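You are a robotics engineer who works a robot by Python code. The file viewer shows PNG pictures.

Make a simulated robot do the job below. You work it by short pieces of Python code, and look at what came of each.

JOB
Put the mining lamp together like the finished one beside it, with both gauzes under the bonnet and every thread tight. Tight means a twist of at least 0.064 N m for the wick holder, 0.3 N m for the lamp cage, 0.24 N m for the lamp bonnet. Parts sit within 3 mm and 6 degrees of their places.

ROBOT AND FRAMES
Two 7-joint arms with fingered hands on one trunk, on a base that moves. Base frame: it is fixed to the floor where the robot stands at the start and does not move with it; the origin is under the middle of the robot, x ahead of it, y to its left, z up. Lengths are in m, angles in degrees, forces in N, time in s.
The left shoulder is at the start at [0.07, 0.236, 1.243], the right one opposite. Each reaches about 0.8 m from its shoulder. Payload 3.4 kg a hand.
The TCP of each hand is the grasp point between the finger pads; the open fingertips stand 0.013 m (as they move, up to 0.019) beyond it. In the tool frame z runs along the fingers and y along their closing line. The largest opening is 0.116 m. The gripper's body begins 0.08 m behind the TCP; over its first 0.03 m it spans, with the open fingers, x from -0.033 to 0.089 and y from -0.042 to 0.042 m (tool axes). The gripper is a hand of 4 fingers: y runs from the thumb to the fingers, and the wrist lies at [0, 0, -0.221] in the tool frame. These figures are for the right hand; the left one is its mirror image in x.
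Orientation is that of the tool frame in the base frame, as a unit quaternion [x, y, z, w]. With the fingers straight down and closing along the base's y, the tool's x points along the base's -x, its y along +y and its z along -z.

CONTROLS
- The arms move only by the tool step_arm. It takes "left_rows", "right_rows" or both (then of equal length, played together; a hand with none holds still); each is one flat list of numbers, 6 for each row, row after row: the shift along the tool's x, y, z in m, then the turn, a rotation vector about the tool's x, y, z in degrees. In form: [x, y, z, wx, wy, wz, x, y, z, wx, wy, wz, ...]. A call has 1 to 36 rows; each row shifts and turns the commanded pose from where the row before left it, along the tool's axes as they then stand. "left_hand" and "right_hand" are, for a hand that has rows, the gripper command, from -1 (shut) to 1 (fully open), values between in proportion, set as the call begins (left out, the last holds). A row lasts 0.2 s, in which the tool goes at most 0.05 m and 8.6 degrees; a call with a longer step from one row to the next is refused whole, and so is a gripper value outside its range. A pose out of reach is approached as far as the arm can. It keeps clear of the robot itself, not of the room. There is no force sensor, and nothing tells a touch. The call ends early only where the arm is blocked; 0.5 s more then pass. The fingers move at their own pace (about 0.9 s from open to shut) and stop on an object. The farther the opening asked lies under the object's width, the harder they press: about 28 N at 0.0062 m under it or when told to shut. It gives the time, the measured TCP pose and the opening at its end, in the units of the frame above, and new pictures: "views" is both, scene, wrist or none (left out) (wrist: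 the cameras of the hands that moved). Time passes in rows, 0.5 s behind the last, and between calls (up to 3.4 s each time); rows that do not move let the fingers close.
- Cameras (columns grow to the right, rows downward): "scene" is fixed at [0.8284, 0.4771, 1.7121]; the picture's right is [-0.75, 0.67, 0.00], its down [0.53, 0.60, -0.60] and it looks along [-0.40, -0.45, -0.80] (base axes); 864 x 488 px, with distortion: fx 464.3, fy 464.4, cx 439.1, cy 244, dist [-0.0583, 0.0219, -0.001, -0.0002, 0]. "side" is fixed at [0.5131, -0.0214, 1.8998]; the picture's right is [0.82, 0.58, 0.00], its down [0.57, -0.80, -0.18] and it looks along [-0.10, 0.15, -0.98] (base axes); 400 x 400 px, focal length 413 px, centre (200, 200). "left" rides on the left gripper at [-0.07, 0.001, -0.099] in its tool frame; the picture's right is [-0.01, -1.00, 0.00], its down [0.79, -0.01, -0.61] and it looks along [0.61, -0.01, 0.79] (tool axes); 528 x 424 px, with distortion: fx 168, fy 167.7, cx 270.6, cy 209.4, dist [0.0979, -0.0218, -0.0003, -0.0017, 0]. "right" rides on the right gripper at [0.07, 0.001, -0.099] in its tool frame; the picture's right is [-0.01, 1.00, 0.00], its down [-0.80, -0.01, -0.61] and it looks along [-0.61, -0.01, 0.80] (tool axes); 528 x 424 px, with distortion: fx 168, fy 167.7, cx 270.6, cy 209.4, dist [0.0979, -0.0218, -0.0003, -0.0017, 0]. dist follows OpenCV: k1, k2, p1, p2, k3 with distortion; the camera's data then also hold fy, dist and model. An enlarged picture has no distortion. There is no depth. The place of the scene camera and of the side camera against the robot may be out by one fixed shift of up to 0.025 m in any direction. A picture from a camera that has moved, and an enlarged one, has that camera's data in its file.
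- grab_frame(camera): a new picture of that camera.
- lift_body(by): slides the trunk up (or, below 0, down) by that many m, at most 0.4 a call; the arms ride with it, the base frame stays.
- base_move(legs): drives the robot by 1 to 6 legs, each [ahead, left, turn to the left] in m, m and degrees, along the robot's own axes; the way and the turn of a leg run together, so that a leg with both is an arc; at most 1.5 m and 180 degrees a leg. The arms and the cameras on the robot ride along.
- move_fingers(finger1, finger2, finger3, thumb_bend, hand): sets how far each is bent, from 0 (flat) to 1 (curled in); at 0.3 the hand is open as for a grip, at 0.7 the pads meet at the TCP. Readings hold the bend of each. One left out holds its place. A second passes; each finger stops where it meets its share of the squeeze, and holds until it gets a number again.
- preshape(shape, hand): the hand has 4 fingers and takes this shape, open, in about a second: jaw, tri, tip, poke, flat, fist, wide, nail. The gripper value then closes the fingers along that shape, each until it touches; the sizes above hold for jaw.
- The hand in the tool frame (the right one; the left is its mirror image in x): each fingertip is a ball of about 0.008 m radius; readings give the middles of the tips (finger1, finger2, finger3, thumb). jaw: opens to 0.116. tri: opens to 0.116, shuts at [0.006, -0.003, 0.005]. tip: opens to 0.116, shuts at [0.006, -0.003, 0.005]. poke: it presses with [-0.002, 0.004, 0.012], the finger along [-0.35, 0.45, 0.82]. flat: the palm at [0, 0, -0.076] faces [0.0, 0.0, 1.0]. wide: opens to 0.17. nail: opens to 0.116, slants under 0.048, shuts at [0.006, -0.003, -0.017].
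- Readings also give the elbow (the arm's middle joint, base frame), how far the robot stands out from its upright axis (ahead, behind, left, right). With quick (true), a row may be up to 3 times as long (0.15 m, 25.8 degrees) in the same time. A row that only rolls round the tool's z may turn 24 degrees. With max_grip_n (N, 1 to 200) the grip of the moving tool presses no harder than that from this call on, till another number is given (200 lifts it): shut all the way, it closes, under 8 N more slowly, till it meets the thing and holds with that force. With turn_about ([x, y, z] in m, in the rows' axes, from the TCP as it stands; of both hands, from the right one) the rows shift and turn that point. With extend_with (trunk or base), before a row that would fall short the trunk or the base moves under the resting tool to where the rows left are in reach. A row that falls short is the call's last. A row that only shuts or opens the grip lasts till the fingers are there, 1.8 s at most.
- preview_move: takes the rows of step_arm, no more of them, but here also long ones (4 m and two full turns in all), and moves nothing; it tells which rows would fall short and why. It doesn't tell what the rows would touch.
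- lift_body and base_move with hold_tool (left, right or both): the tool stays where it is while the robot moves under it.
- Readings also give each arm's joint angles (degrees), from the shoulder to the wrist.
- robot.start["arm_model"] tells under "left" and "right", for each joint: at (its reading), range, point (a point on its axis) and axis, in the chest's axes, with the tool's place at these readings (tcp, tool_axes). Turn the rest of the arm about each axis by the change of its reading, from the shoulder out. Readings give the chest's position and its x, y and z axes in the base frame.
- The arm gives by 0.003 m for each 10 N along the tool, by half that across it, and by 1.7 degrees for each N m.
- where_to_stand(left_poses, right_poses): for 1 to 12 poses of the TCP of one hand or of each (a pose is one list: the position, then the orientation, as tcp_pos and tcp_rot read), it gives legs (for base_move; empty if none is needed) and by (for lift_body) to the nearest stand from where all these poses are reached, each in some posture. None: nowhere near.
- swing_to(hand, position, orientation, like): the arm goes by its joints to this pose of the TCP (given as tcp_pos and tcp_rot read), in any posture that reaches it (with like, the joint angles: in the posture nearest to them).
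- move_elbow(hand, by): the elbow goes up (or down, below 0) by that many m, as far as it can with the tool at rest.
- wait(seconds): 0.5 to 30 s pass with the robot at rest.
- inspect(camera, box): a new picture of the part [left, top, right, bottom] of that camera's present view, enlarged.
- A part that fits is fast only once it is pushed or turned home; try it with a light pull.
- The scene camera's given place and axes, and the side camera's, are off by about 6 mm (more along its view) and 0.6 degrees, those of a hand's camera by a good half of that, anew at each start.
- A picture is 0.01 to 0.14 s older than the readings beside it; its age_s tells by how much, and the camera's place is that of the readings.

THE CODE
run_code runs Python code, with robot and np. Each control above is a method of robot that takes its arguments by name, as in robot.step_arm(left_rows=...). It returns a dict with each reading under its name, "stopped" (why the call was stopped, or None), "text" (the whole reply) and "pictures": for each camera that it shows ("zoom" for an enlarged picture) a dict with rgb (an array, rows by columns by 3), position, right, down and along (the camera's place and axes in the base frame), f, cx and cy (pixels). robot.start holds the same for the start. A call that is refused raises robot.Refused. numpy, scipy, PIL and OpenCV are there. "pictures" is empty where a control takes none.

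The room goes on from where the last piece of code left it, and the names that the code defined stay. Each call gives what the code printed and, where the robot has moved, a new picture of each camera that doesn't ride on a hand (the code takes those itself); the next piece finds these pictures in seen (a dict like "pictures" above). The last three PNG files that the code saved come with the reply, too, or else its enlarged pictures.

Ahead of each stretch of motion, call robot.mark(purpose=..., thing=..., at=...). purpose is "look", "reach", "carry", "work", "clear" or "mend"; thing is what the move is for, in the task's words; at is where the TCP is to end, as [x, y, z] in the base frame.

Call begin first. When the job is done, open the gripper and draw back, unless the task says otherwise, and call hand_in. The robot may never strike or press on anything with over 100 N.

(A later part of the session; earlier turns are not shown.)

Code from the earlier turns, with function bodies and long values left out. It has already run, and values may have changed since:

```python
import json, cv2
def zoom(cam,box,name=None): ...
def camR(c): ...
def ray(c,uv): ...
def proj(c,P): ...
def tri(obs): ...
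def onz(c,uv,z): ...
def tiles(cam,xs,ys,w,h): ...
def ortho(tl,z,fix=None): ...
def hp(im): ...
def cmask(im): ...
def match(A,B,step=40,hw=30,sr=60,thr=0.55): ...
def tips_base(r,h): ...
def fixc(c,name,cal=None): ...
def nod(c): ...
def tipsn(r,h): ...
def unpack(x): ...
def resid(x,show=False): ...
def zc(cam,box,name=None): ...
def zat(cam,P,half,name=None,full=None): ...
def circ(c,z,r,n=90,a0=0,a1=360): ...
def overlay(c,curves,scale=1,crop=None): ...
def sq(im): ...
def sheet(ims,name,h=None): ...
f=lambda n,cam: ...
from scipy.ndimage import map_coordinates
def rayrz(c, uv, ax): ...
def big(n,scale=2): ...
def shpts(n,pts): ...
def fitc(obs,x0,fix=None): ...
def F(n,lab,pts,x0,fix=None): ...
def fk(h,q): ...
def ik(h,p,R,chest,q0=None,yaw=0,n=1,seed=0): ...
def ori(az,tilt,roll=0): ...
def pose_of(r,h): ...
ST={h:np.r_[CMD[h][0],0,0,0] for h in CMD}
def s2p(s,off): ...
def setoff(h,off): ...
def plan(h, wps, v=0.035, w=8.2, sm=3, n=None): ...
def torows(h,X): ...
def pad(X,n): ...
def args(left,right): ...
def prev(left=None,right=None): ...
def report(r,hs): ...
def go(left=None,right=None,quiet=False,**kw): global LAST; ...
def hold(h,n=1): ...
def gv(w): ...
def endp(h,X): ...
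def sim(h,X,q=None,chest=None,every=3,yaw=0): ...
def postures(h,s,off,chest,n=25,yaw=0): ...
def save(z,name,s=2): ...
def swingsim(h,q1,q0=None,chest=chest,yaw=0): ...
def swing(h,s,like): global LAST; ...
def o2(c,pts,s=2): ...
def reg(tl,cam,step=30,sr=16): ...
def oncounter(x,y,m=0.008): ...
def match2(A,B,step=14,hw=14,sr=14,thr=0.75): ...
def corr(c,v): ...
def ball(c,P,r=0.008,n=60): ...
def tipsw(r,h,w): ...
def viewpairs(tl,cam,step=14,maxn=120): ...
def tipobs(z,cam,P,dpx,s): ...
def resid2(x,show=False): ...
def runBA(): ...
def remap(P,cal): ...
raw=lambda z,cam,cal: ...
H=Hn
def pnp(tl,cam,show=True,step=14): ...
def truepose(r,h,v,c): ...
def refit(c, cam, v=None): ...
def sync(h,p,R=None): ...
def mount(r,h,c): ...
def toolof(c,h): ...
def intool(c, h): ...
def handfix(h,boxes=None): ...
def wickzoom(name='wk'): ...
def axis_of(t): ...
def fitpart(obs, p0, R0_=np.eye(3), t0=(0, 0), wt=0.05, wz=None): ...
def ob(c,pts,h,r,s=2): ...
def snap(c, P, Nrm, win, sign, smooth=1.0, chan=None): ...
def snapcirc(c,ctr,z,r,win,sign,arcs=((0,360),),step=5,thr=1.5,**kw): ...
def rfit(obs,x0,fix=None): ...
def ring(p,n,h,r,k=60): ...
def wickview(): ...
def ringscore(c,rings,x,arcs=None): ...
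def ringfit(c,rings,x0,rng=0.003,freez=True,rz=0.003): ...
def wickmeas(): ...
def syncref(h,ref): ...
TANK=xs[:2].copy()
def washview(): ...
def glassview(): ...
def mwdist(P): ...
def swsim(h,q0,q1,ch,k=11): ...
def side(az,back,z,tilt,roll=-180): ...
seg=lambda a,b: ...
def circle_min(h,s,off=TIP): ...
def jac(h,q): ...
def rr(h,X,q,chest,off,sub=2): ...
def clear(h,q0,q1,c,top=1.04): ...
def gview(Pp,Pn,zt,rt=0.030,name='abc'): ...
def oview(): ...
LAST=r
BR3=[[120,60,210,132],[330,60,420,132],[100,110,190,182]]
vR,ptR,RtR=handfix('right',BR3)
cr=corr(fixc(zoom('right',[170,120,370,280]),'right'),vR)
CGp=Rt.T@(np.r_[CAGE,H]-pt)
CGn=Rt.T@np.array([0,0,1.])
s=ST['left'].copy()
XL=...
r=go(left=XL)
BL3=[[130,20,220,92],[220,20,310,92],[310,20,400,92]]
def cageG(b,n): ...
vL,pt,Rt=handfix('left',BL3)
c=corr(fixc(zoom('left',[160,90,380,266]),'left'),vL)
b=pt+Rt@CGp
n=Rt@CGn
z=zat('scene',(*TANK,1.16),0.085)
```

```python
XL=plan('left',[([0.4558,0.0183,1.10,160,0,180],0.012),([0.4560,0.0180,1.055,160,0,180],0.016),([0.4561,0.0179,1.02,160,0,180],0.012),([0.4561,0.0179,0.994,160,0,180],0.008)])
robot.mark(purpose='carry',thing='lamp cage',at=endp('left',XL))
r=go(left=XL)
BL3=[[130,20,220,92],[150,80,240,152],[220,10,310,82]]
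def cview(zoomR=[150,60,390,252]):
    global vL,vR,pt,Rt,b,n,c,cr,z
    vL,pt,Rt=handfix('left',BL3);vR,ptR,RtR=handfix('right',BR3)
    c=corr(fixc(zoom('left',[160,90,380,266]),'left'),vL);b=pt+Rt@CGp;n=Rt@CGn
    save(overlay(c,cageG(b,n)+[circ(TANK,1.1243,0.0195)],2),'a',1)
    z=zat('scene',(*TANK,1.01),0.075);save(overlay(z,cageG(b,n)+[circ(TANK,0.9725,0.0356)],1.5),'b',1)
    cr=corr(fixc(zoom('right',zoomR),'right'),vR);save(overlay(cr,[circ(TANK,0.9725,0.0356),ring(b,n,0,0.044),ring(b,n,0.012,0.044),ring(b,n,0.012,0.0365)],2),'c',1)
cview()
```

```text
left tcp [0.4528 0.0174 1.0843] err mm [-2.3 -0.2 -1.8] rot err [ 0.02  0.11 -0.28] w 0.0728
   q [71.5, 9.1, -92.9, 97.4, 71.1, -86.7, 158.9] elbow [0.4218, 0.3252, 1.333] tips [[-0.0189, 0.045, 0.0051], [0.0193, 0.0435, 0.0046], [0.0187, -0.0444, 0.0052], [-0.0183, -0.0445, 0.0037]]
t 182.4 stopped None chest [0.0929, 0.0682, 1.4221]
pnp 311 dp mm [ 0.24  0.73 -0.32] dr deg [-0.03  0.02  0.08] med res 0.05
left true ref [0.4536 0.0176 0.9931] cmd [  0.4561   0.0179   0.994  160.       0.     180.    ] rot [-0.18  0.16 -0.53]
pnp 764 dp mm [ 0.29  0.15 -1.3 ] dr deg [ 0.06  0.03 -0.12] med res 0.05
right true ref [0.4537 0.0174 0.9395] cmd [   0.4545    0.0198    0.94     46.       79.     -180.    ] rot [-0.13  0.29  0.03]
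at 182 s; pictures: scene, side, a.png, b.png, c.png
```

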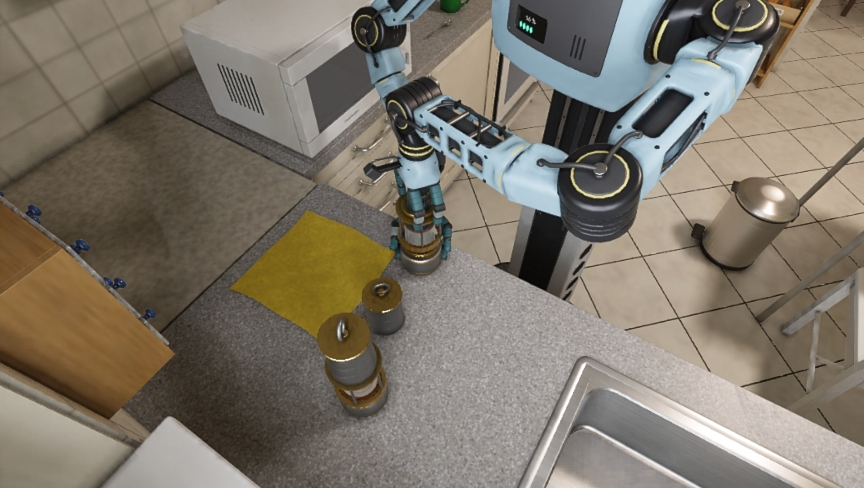

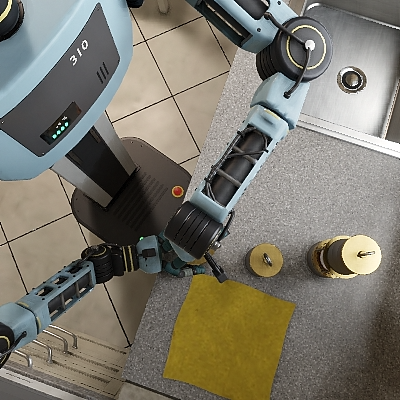

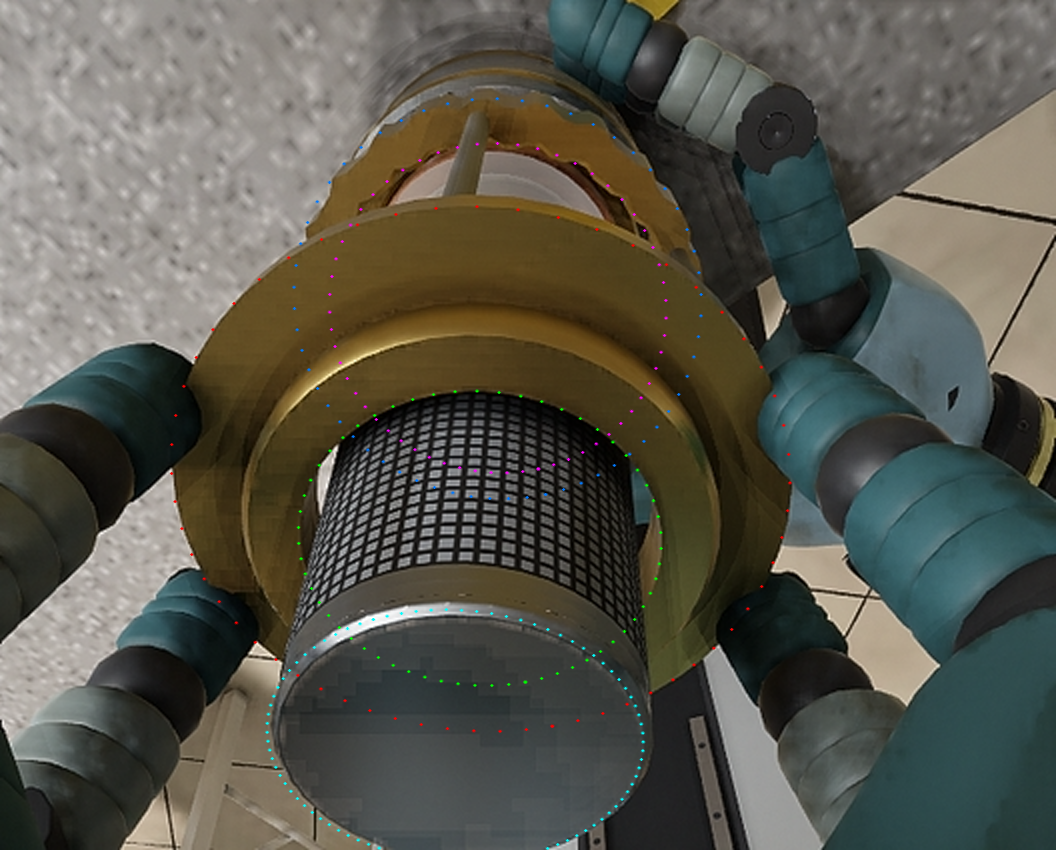

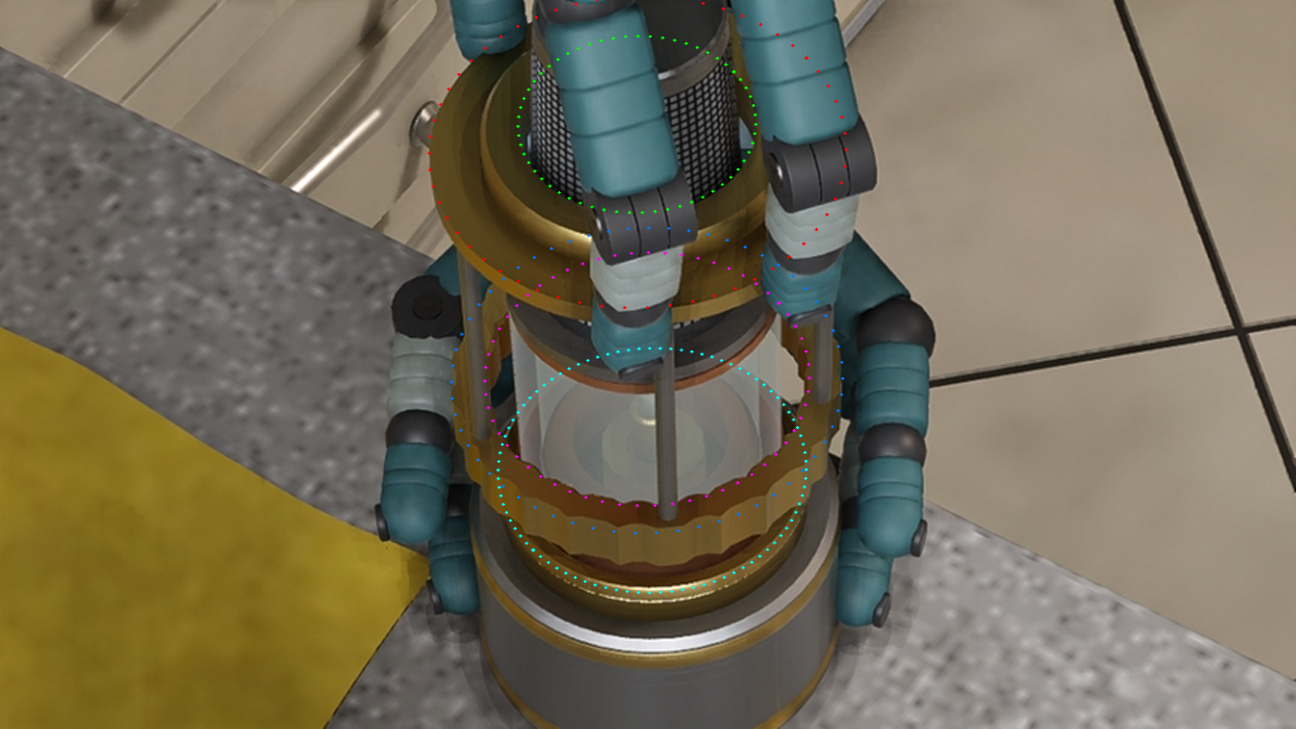

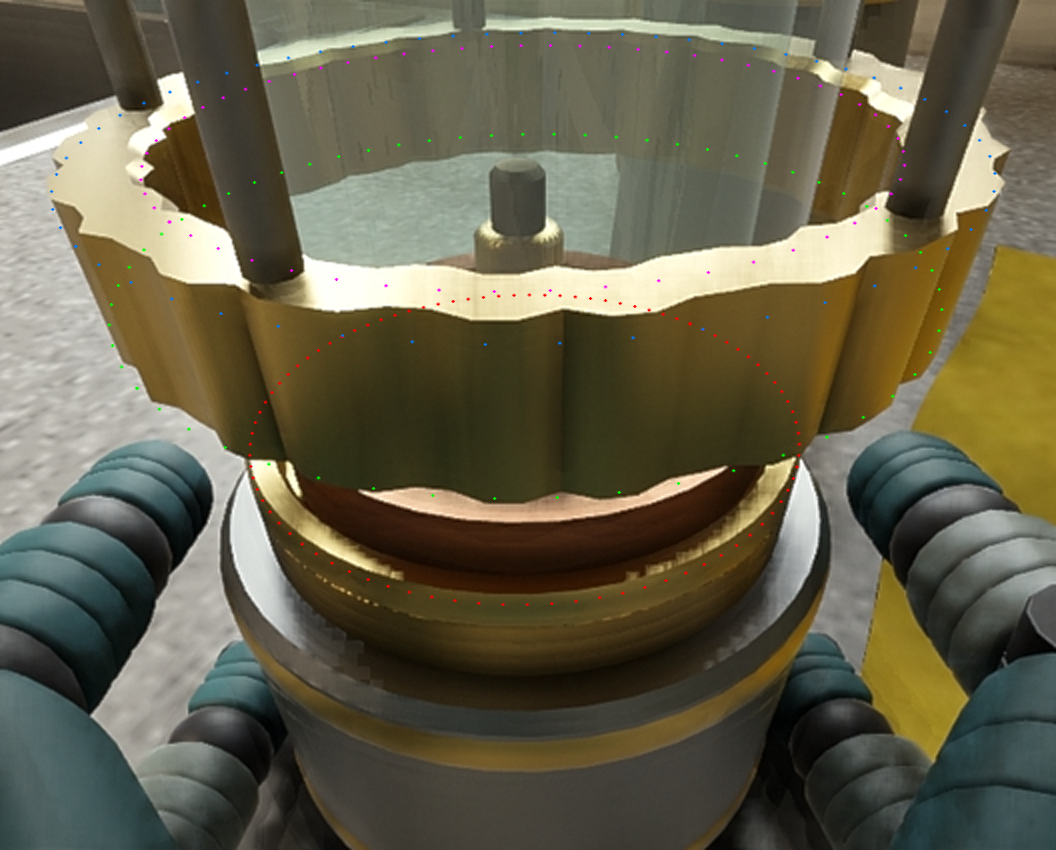

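```python
XL=plan('left',[([0.4563,0.0185,0.980,160,0,180],0.005),([0.4563,0.0185,0.9705,160,0,180],0.003)])
robot.mark(purpose='carry',thing='lamp cage',at=endp('left',XL))
r=go(left=XL);cview([165,110,375,278])
```

```text
left tcp [0.4534 0.0194 1.0611] err mm [-1.9  1.2 -1.5] rot err [ 0.02  0.11 -0.28] w 0.0728
   q [70.0, 8.9, -95.2, 95.7, 69.4, -83.9, 158.4] elbow [0.4179, 0.3216, 1.3232] tips [[-0.0189, 0.045, 0.0051], [0.0193, 0.0435, 0.0046], [0.0187, -0.0444, 0.0052], [-0.0183, -0.0445, 0.0037]]
t 184.6 stopped None chest [0.0929, 0.0682, 1.4216]
pnp 266 dp mm [-1.18  0.25 -0.02] dr deg [ 0.01  0.06 -0.18] med res 0.05
left true ref [0.4532 0.0189 0.9697] cmd [  0.4563   0.0185   0.9705 160.       0.     180.    ] rot [-0.23  0.21 -0.53]
pnp 1139 dp mm [ 0.24  0.23 -1.3 ] dr deg [ 0.06  0.03 -0.12] med res 0.05
right true ref [0.4537 0.0175 0.9395] cmd [   0.4545    0.0198    0.94     46.       79.     -180.    ] rot [-0.14  0.29  0.02]
at 185 s; pictures: scene, side, a.png, b.png, c.png
```

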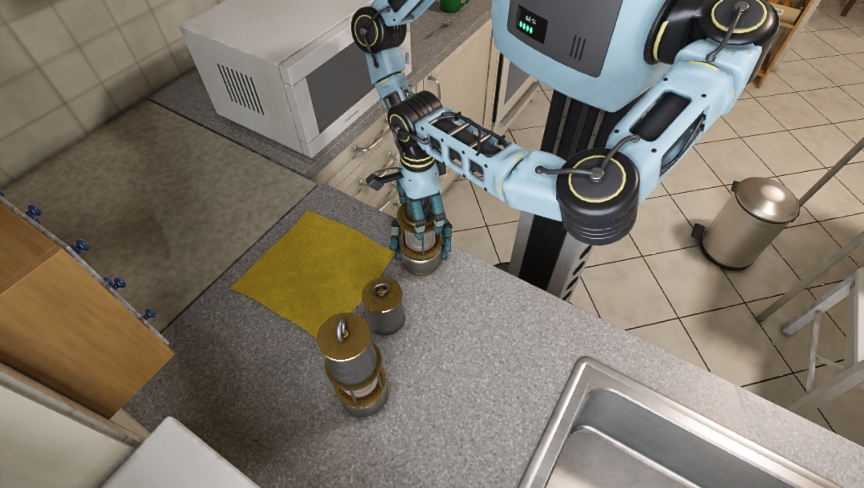

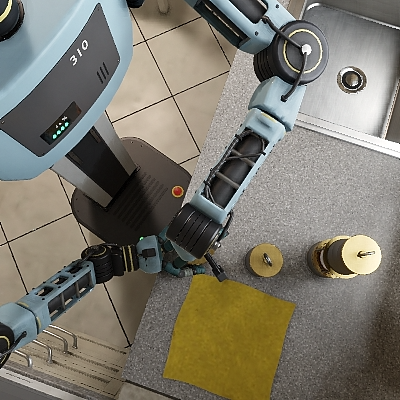

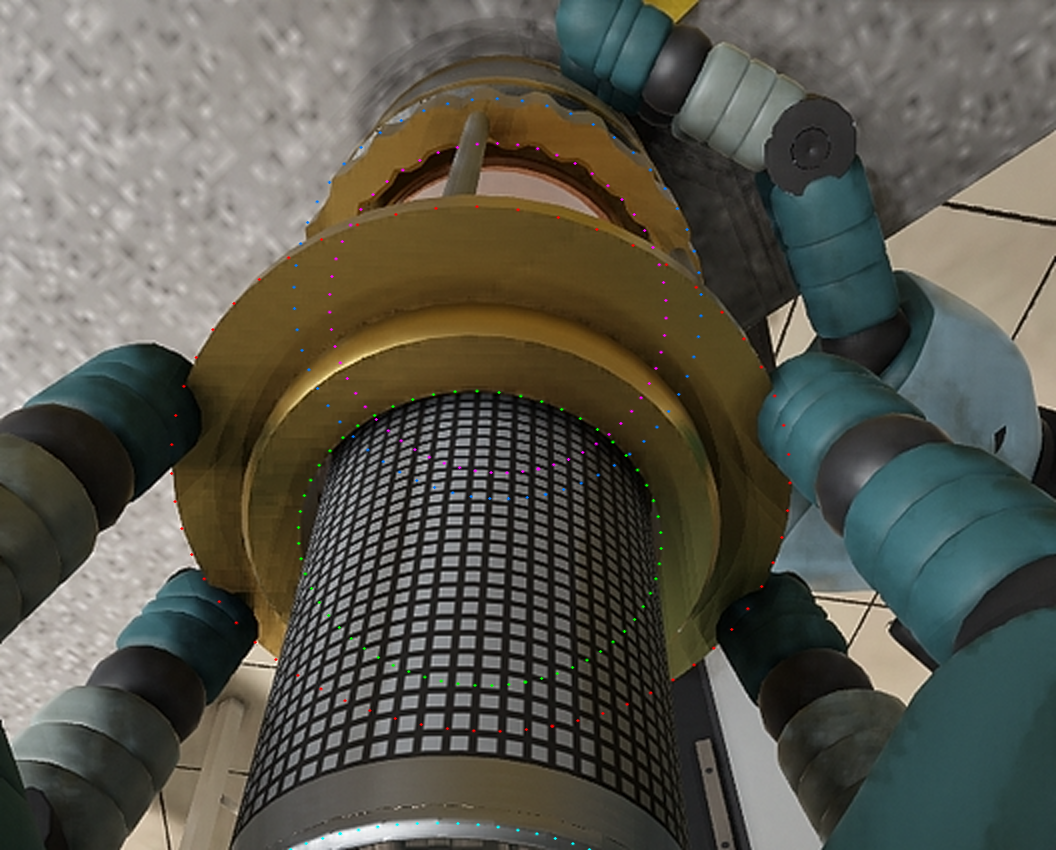

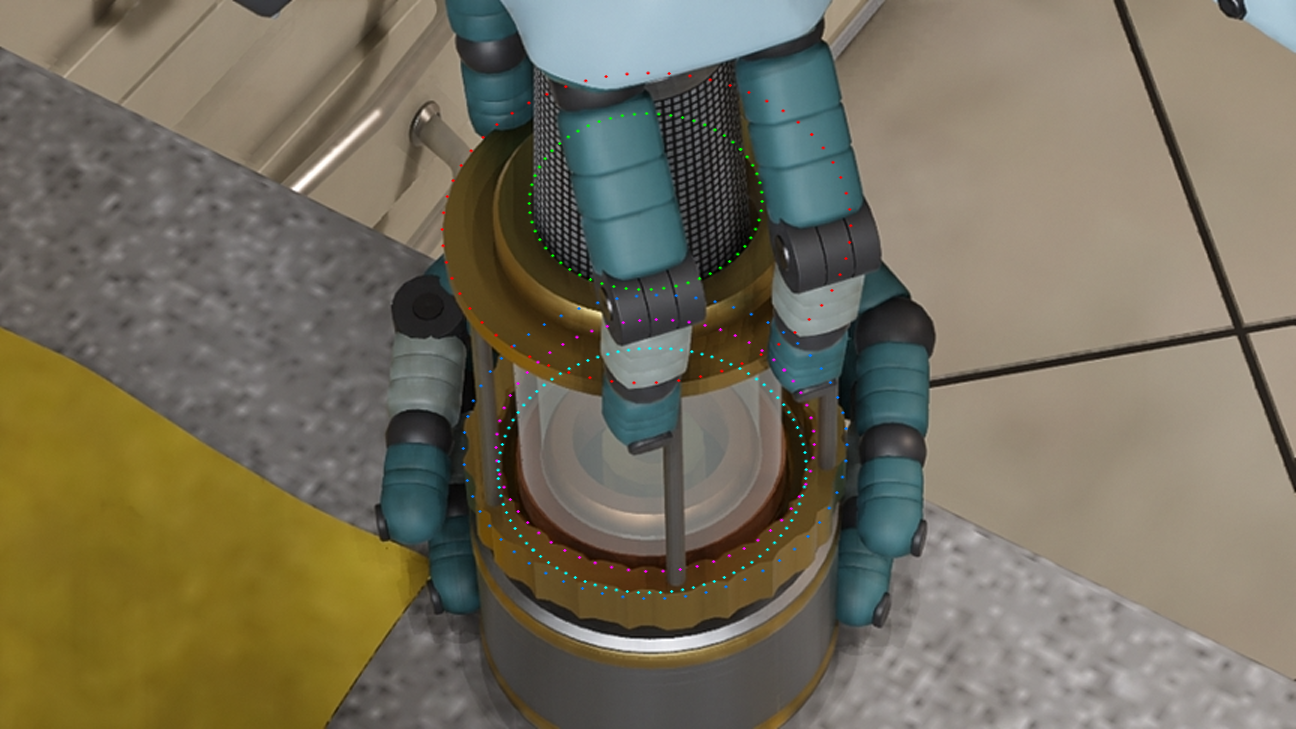

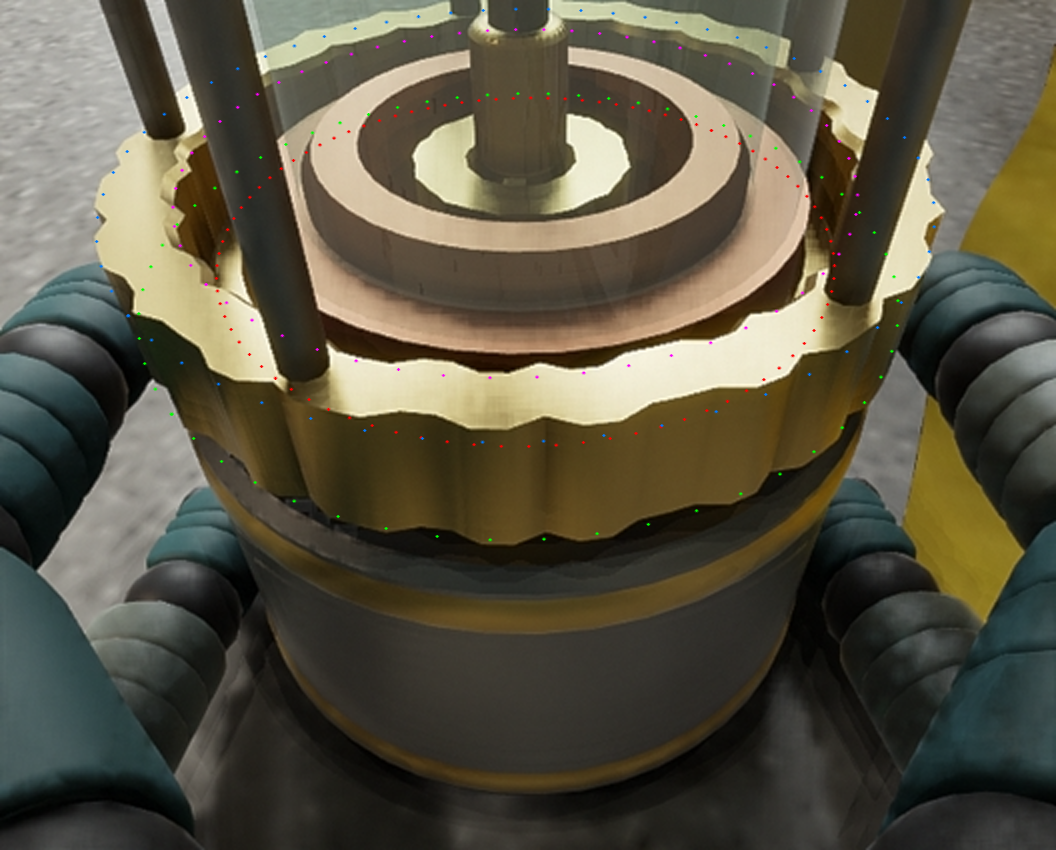

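```python
XL=plan('left',[([0.4567,0.0181,0.9655,160,0,180],0.002)])
robot.mark(purpose='work',thing='lamp cage',at=endp('left',XL))
r=go(left=XL);cview([165,110,375,278])
```

```text
left tcp [0.4531 0.0186 1.0569] err mm [-2.6  0.8 -0.7] rot err [ 0.02  0.11 -0.51] w 0.0725
   q [69.8, 8.6, -95.5, 95.0, 69.3, -83.5, 158.0] elbow [0.417, 0.3235, 1.325] tips [[-0.0189, 0.045, 0.0051], [0.0193, 0.0435, 0.0046], [0.0187, -0.0444, 0.0052], [-0.0183, -0.0445, 0.0037]]
t 186.3 stopped None chest [0.0926, 0.0702, 1.4216]
pnp 255 dp mm [-0.63  1.44 -0.75] dr deg [-0.03  0.04 -0.  ] med res 0.05
left true ref [0.4538 0.0182 0.9662] cmd [  0.4567   0.0181   0.9655 160.       0.     180.    ] rot [-0.11  0.2  -0.61]
pnp 1144 dp mm [ 0.24  0.27 -1.29] dr deg [ 0.05  0.03 -0.12] med res 0.05
right true ref [0.4534 0.0173 0.9395] cmd [   0.4545    0.0198    0.94     46.       79.     -180.    ] rot [-0.16  0.28 -0.01]
at 186 s; pictures: scene, side, a.png, b.png, c.png
```

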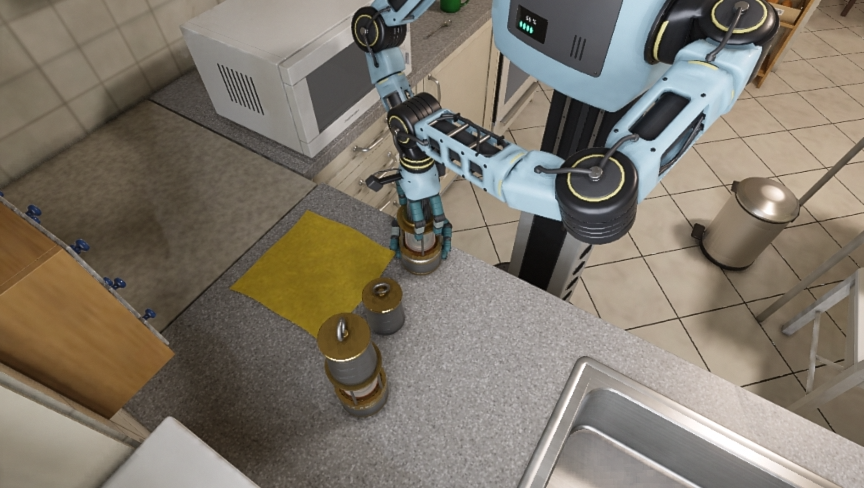

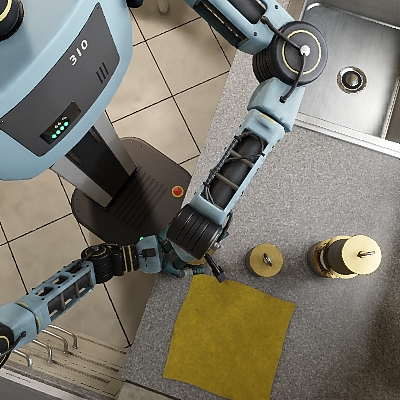

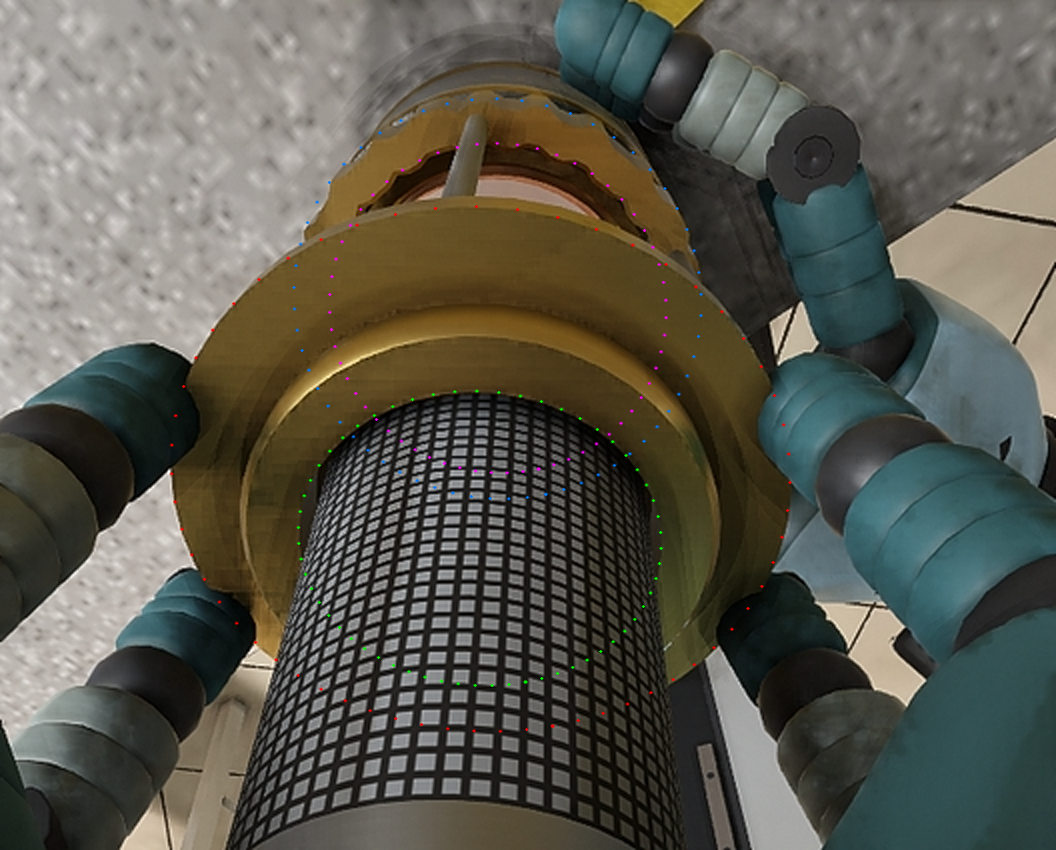

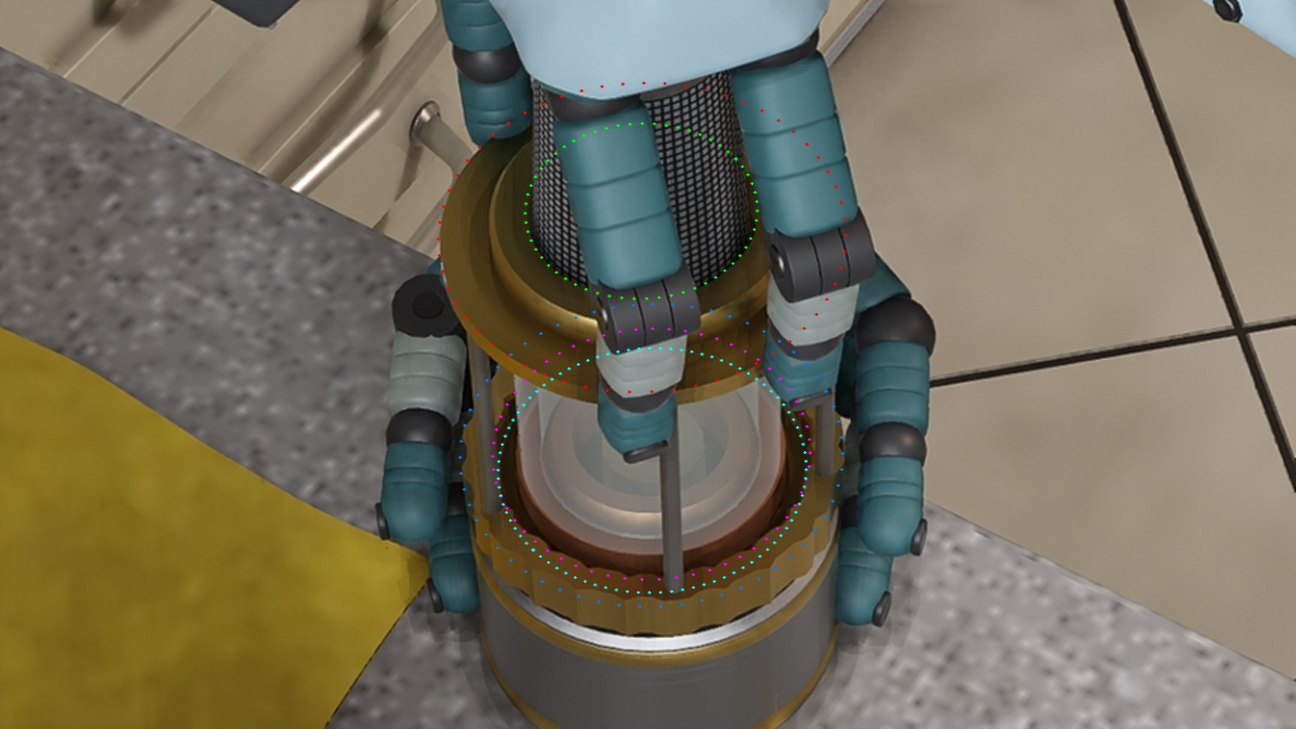

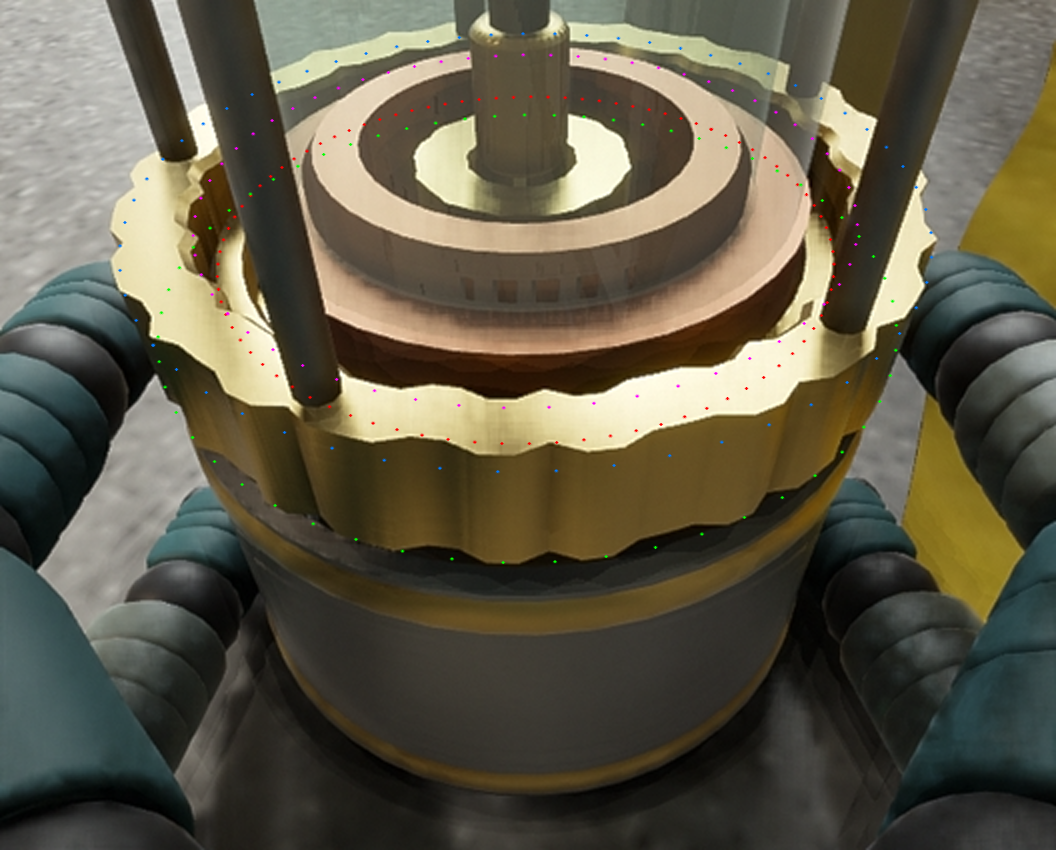

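```python
def turn(h,daz,dz,w=8.2,pre=0.0):
    s=ST[h].copy();s[2]-=pre;e=s.copy();e[3]+=daz;e[2]+=dz
    N=int(np.ceil(abs(daz)/w));t=np.r_[0,0,np.linspace(0,1,N+1),1,1];t=np.convolve(t,np.ones(3)/3,'valid')[1:]
    return s+(e-s)*t[:,None]
CR0=fixc(zoom('right',[165,110,375,278]),'right')
def cagez(show=True):
    c_=corr(fixc(zoom('right',[165,110,375,278]),'right'),vR0)
    for k in ('position','right','down','along'): c_[k]=CRF[k]
    g=cv2.GaussianBlur(np.log(c_['rgb'].astype(np.float32).mean(2)+8),(0,0),1.0)
    a=np.radians(226+np.arange(-40,40.1,0.5));best=[]
    zs=np.arange(0.960,0.970,0.00005)
    for zz in zs:
        P=np.c_[TANK[0]+0.0436*np.cos(a),TANK[1]+0.0436*np.sin(a),0*a+zz+0.0138];u=proj(c_,P)
        f=lambda d:map_coordinates(g,[u[:,1]+d,u[:,0]],order=1)
        best.append(np.mean([np.mean(f(-d)-f(d)) for d in (2,4,6)]))
    zz=zs[int(np.argmax(best))];print('cage bottom by right camera',round(zz,5))
    if show: save(overlay(c_,[circ(TANK,zz+0.0138,0.0436),circ(TANK,zz,0.0436),circ(TANK,0.9854,0.0178)],2),'c',1)
    return zz
vR0=vR;CRF=corr(CR0,vR0);cagez(False)
XL=turn('left',-170,-0.0008,pre=0.0005)
robot.mark(purpose='work',thing='lamp cage',at=endp('left',XL))
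r=go(left=XL);cagez()
z=zat('scene',(*TANK,1.01),0.075);save(z,'b',1.5)
```

```text
cage bottom by right camera 0.966
left tcp [0.4548 0.019  1.0573] err mm [-2.8  0.4  1. ] rot err [ 0.14  0.33 -0.33] w 0.0724
   q [80.4, 6.4, -106.5, 94.2, 79.0, -73.5, -9.5] elbow [0.4284, 0.3119, 1.3708] tips [[-0.0189, 0.045, 0.0051], [0.0193, 0.0439, 0.0042], [0.0187, -0.0444, 0.0052], [-0.0183, -0.0445, 0.0037]]
t 191.5 stopped None chest [0.0922, 0.0692, 1.4232]
cage bottom by right camera 0.96585
at 192 s; pictures: scene, side, c.png, b.png
```

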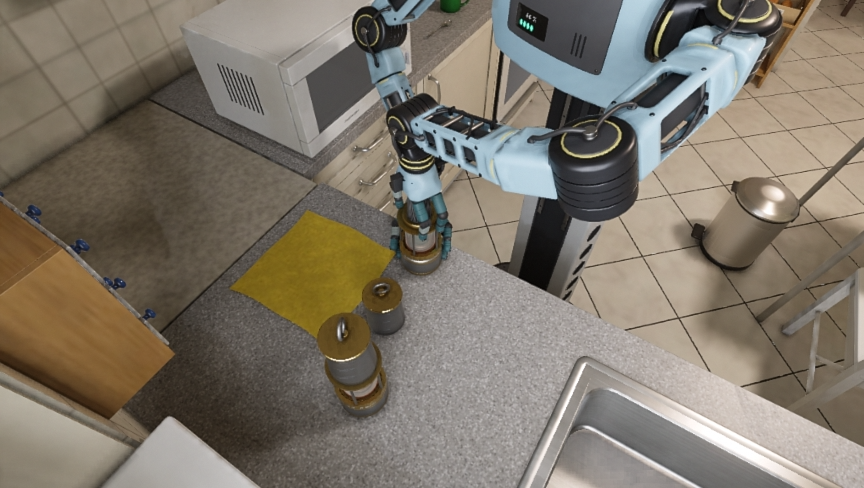

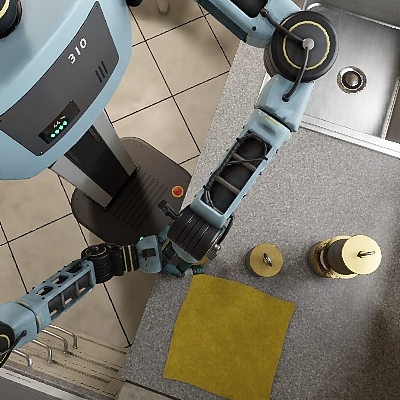

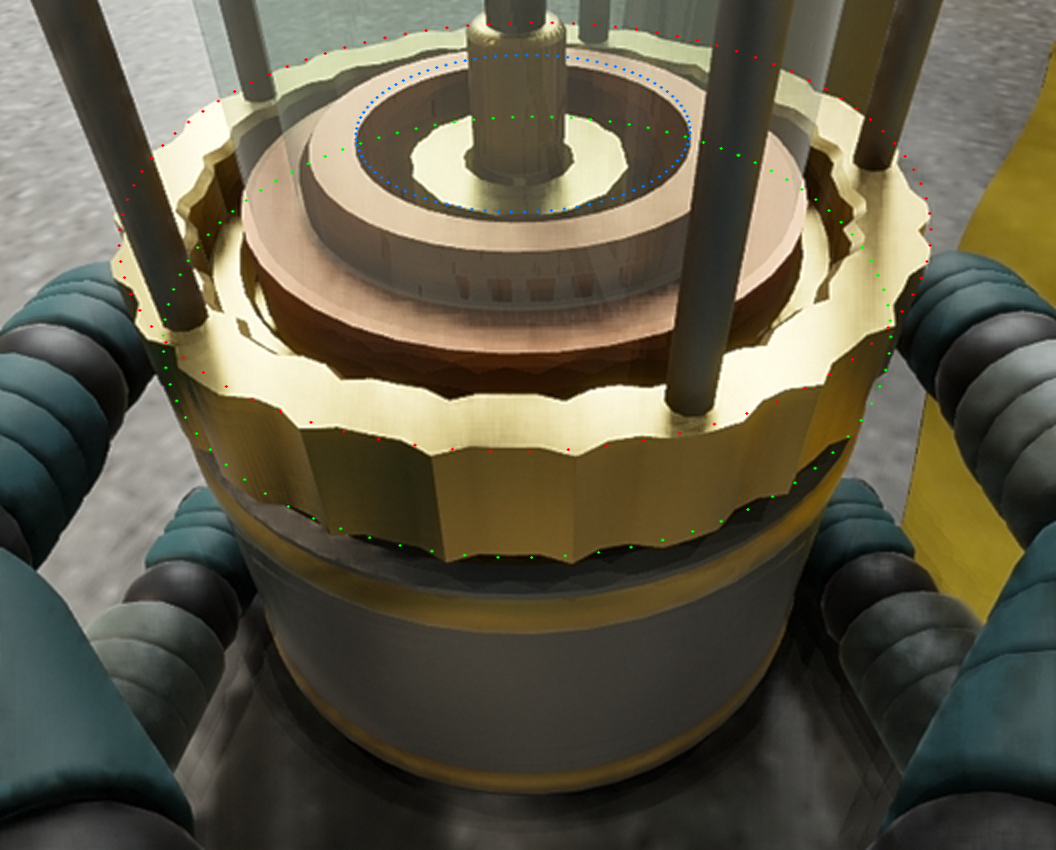

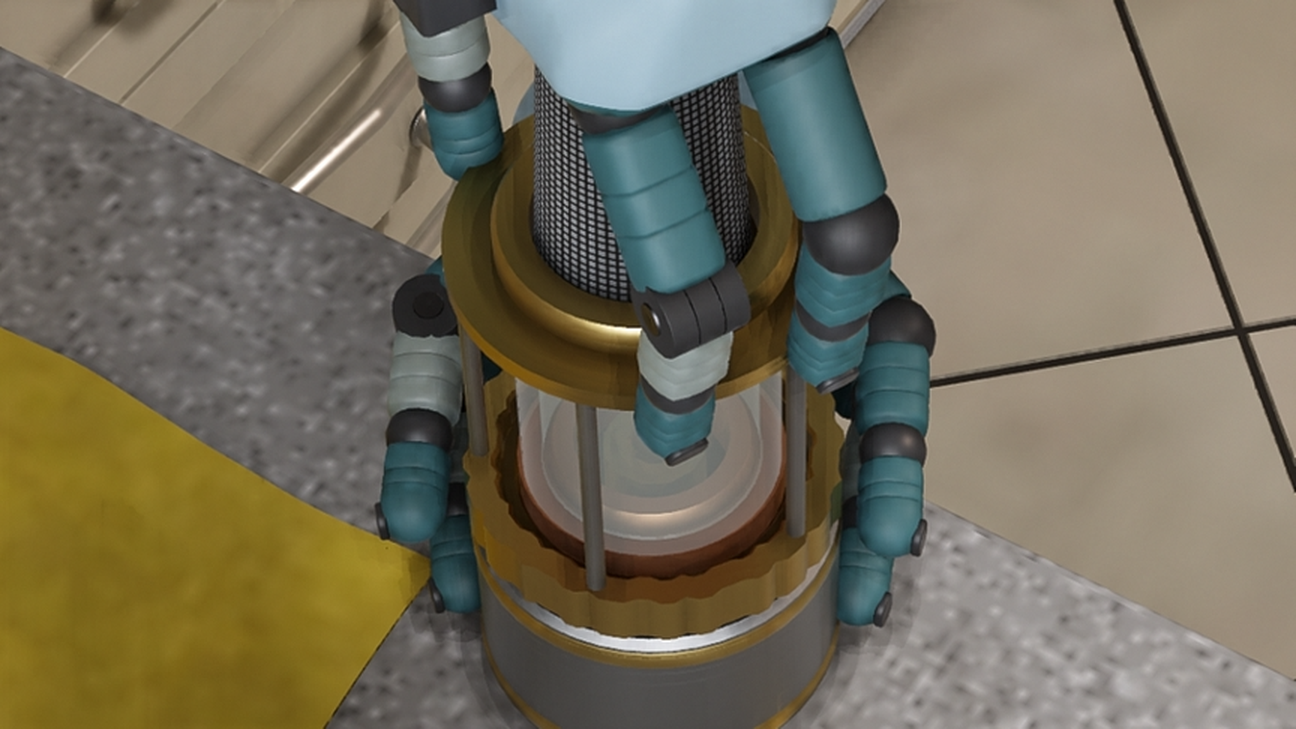

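```python
XL=turn('left',-154,-0.0006)
robot.mark(purpose='work',thing='lamp cage',at=endp('left',XL))
r=go(left=XL);cagez()
z=zat('scene',(*TANK,1.01),0.075);save(z,'b',1.5)
vL,pt,Rt=handfix('left',[[130,20,220,92],[220,10,310,82],[310,20,400,92]])
```

```text
left tcp [0.4544 0.0175 1.056 ] err mm [-1.7  0.2  0.3] rot err [-0.02  0.11 -0.37] w 0.0736
   q [85.8, 4.4, -111.6, 94.6, 83.5, -68.6, -162.2] elbow [0.4329, 0.3013, 1.3937] tips [[-0.0189, 0.045, 0.0051], [0.0193, 0.0439, 0.0042], [0.0187, -0.0444, 0.0052], [-0.0191, -0.044, 0.0052]]
t 196.6 stopped None chest [0.0938, 0.0701, 1.4236]
cage bottom by right camera 0.9646
pnp 149 dp mm [-1.35  1.4  -0.05] dr deg [ 0.    0.01 -0.1 ] med res 0.05
left true ref [0.4541 0.0182 0.9652] cmd [   0.4567    0.0181    0.9636 -164.        0.      180.    ] rot [-0.03  0.02 -0.58]
at 197 s; pictures: scene, side, c.png, b.png
```

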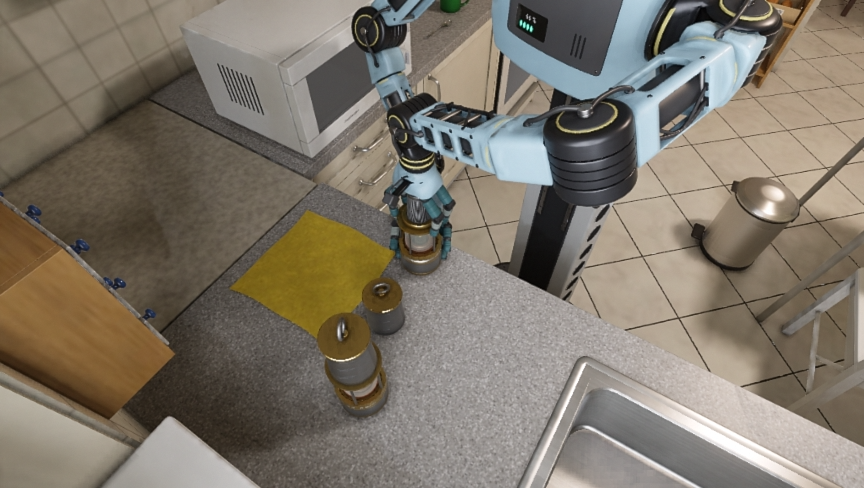

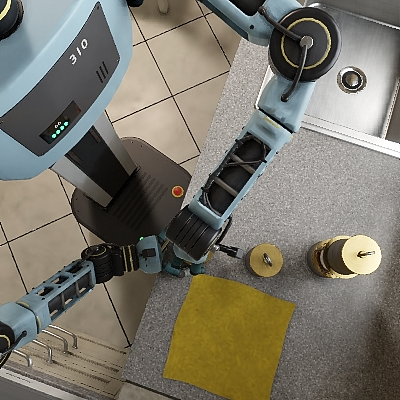

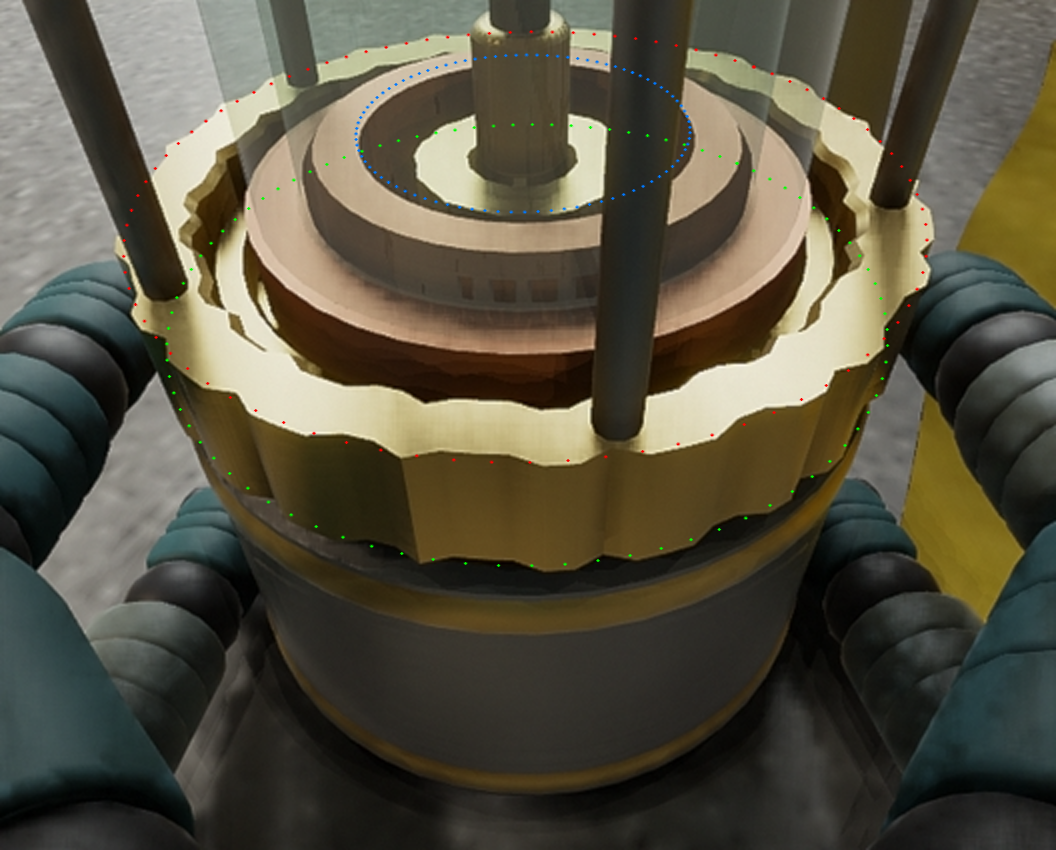

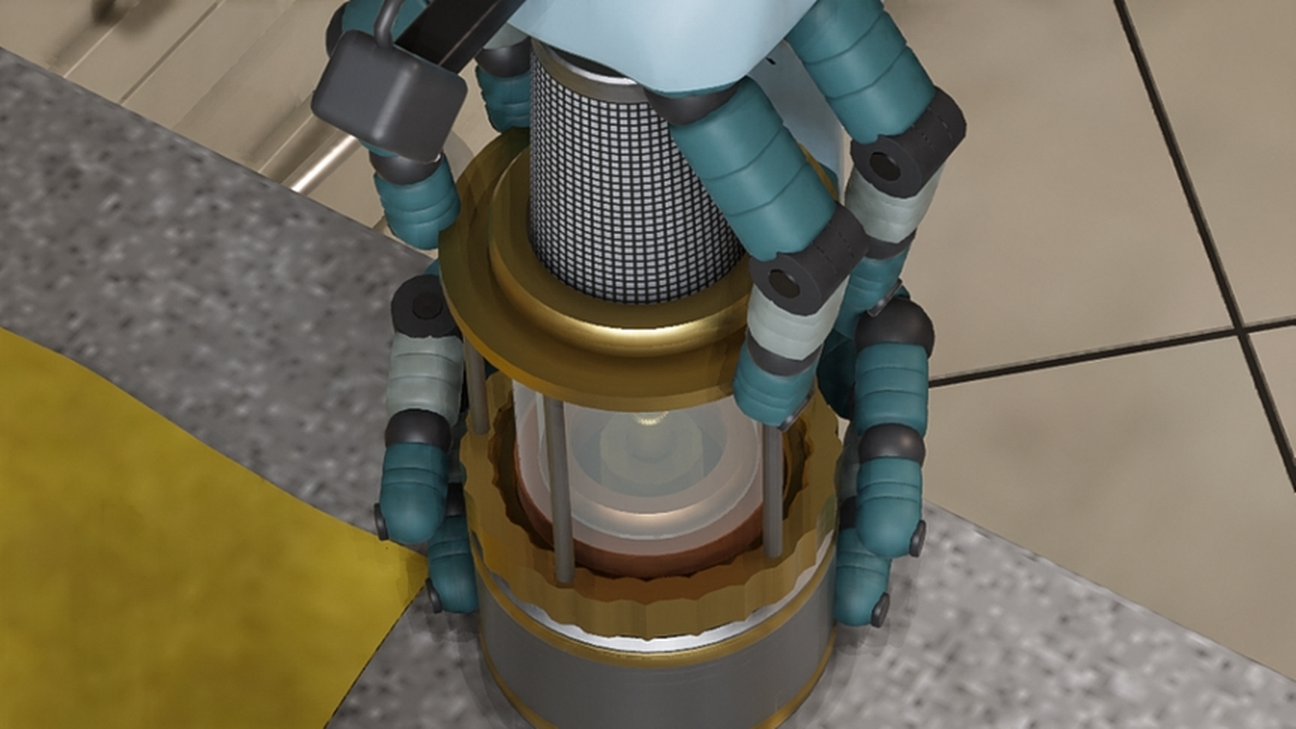

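```python
def rewind(h,daz,dxyz,w=18):
    s=ST[h].copy();e=s.copy();e[:3]+=dxyz
    A=np.vstack([s+(e-s)*0.5,e])
    N=int(np.ceil(abs(daz)/w));t=np.r_[0,0,np.linspace(0,1,N+1),1,1];t=np.convolve(t,np.ones(3)/3,'valid')[1:]
    B=np.repeat(e[None],len(t),0);B[:,3]+=daz*t
    return np.vstack([A,B])
CGz=np.array([0,0,0.0921]);setoff('left',CGz);print(ST['left'])
s=ST['left'];XL=rewind('left',324,[0.4563-s[0],0.0182-s[1],0.9658-s[2]])
robot.mark(purpose='work',thing='lamp cage',at=endp('left',XL))
r=go(left=XL,left_hand=gv(0.097),quick=True)
vL,pt,Rt=handfix('left',BL3)
def platefit(c,z0):
    x,sc=ringfit(c,[(0,0.0438,0,0.0002),(0.0076,0.0315,0,0.0002)],[*TANK,z0],rng=0.002);return x
c=corr(fixc(zoom('left',[160,90,380,266]),'left'),vL);x=platefit(c,1.054);print('plate top',x,'rel to tool',Rt.T@(x-pt))
save(overlay(c,[circ(x[:2],x[2],0.0438),circ(x[:2],x[2]+0.0076,0.0315)],2),'a',1);cagez()
```

```text
[   0.4561    0.0173    0.9636 -164.        0.      180.    ]
left tcp [0.4535 0.0186 1.0566] err mm [-2.8  0.4 -1.3] rot err [ 0.08  0.45 -0.39] w 0.0995
   q [69.9, 8.6, -95.7, 94.7, 69.6, -83.3, 157.9] elbow [0.4154, 0.3224, 1.3251] tips [[-0.019, 0.057, 0.0051], [0.0186, 0.0574, 0.0053], [0.0199, -0.0567, 0.0053], [-0.0191, -0.0572, 0.0046]]
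t 201.5 stopped None chest [0.093, 0.0704, 1.4216]
pnp 255 dp mm [ 0.38  1.92 -0.69] dr deg [-0.09 -0.04 -0.11] med res 0.05
left true ref [0.453  0.0183 0.966 ] cmd [  0.4563   0.0182   0.9658 160.       0.     180.    ] rot [-0.01  0.46 -0.54]
plate top [0.4543 0.018  1.0541] rel to tool [-0.0006 -0.0001  0.004 ]
cage bottom by right camera 0.9647
at 201 s; pictures: scene, side, a.png, c.png
```

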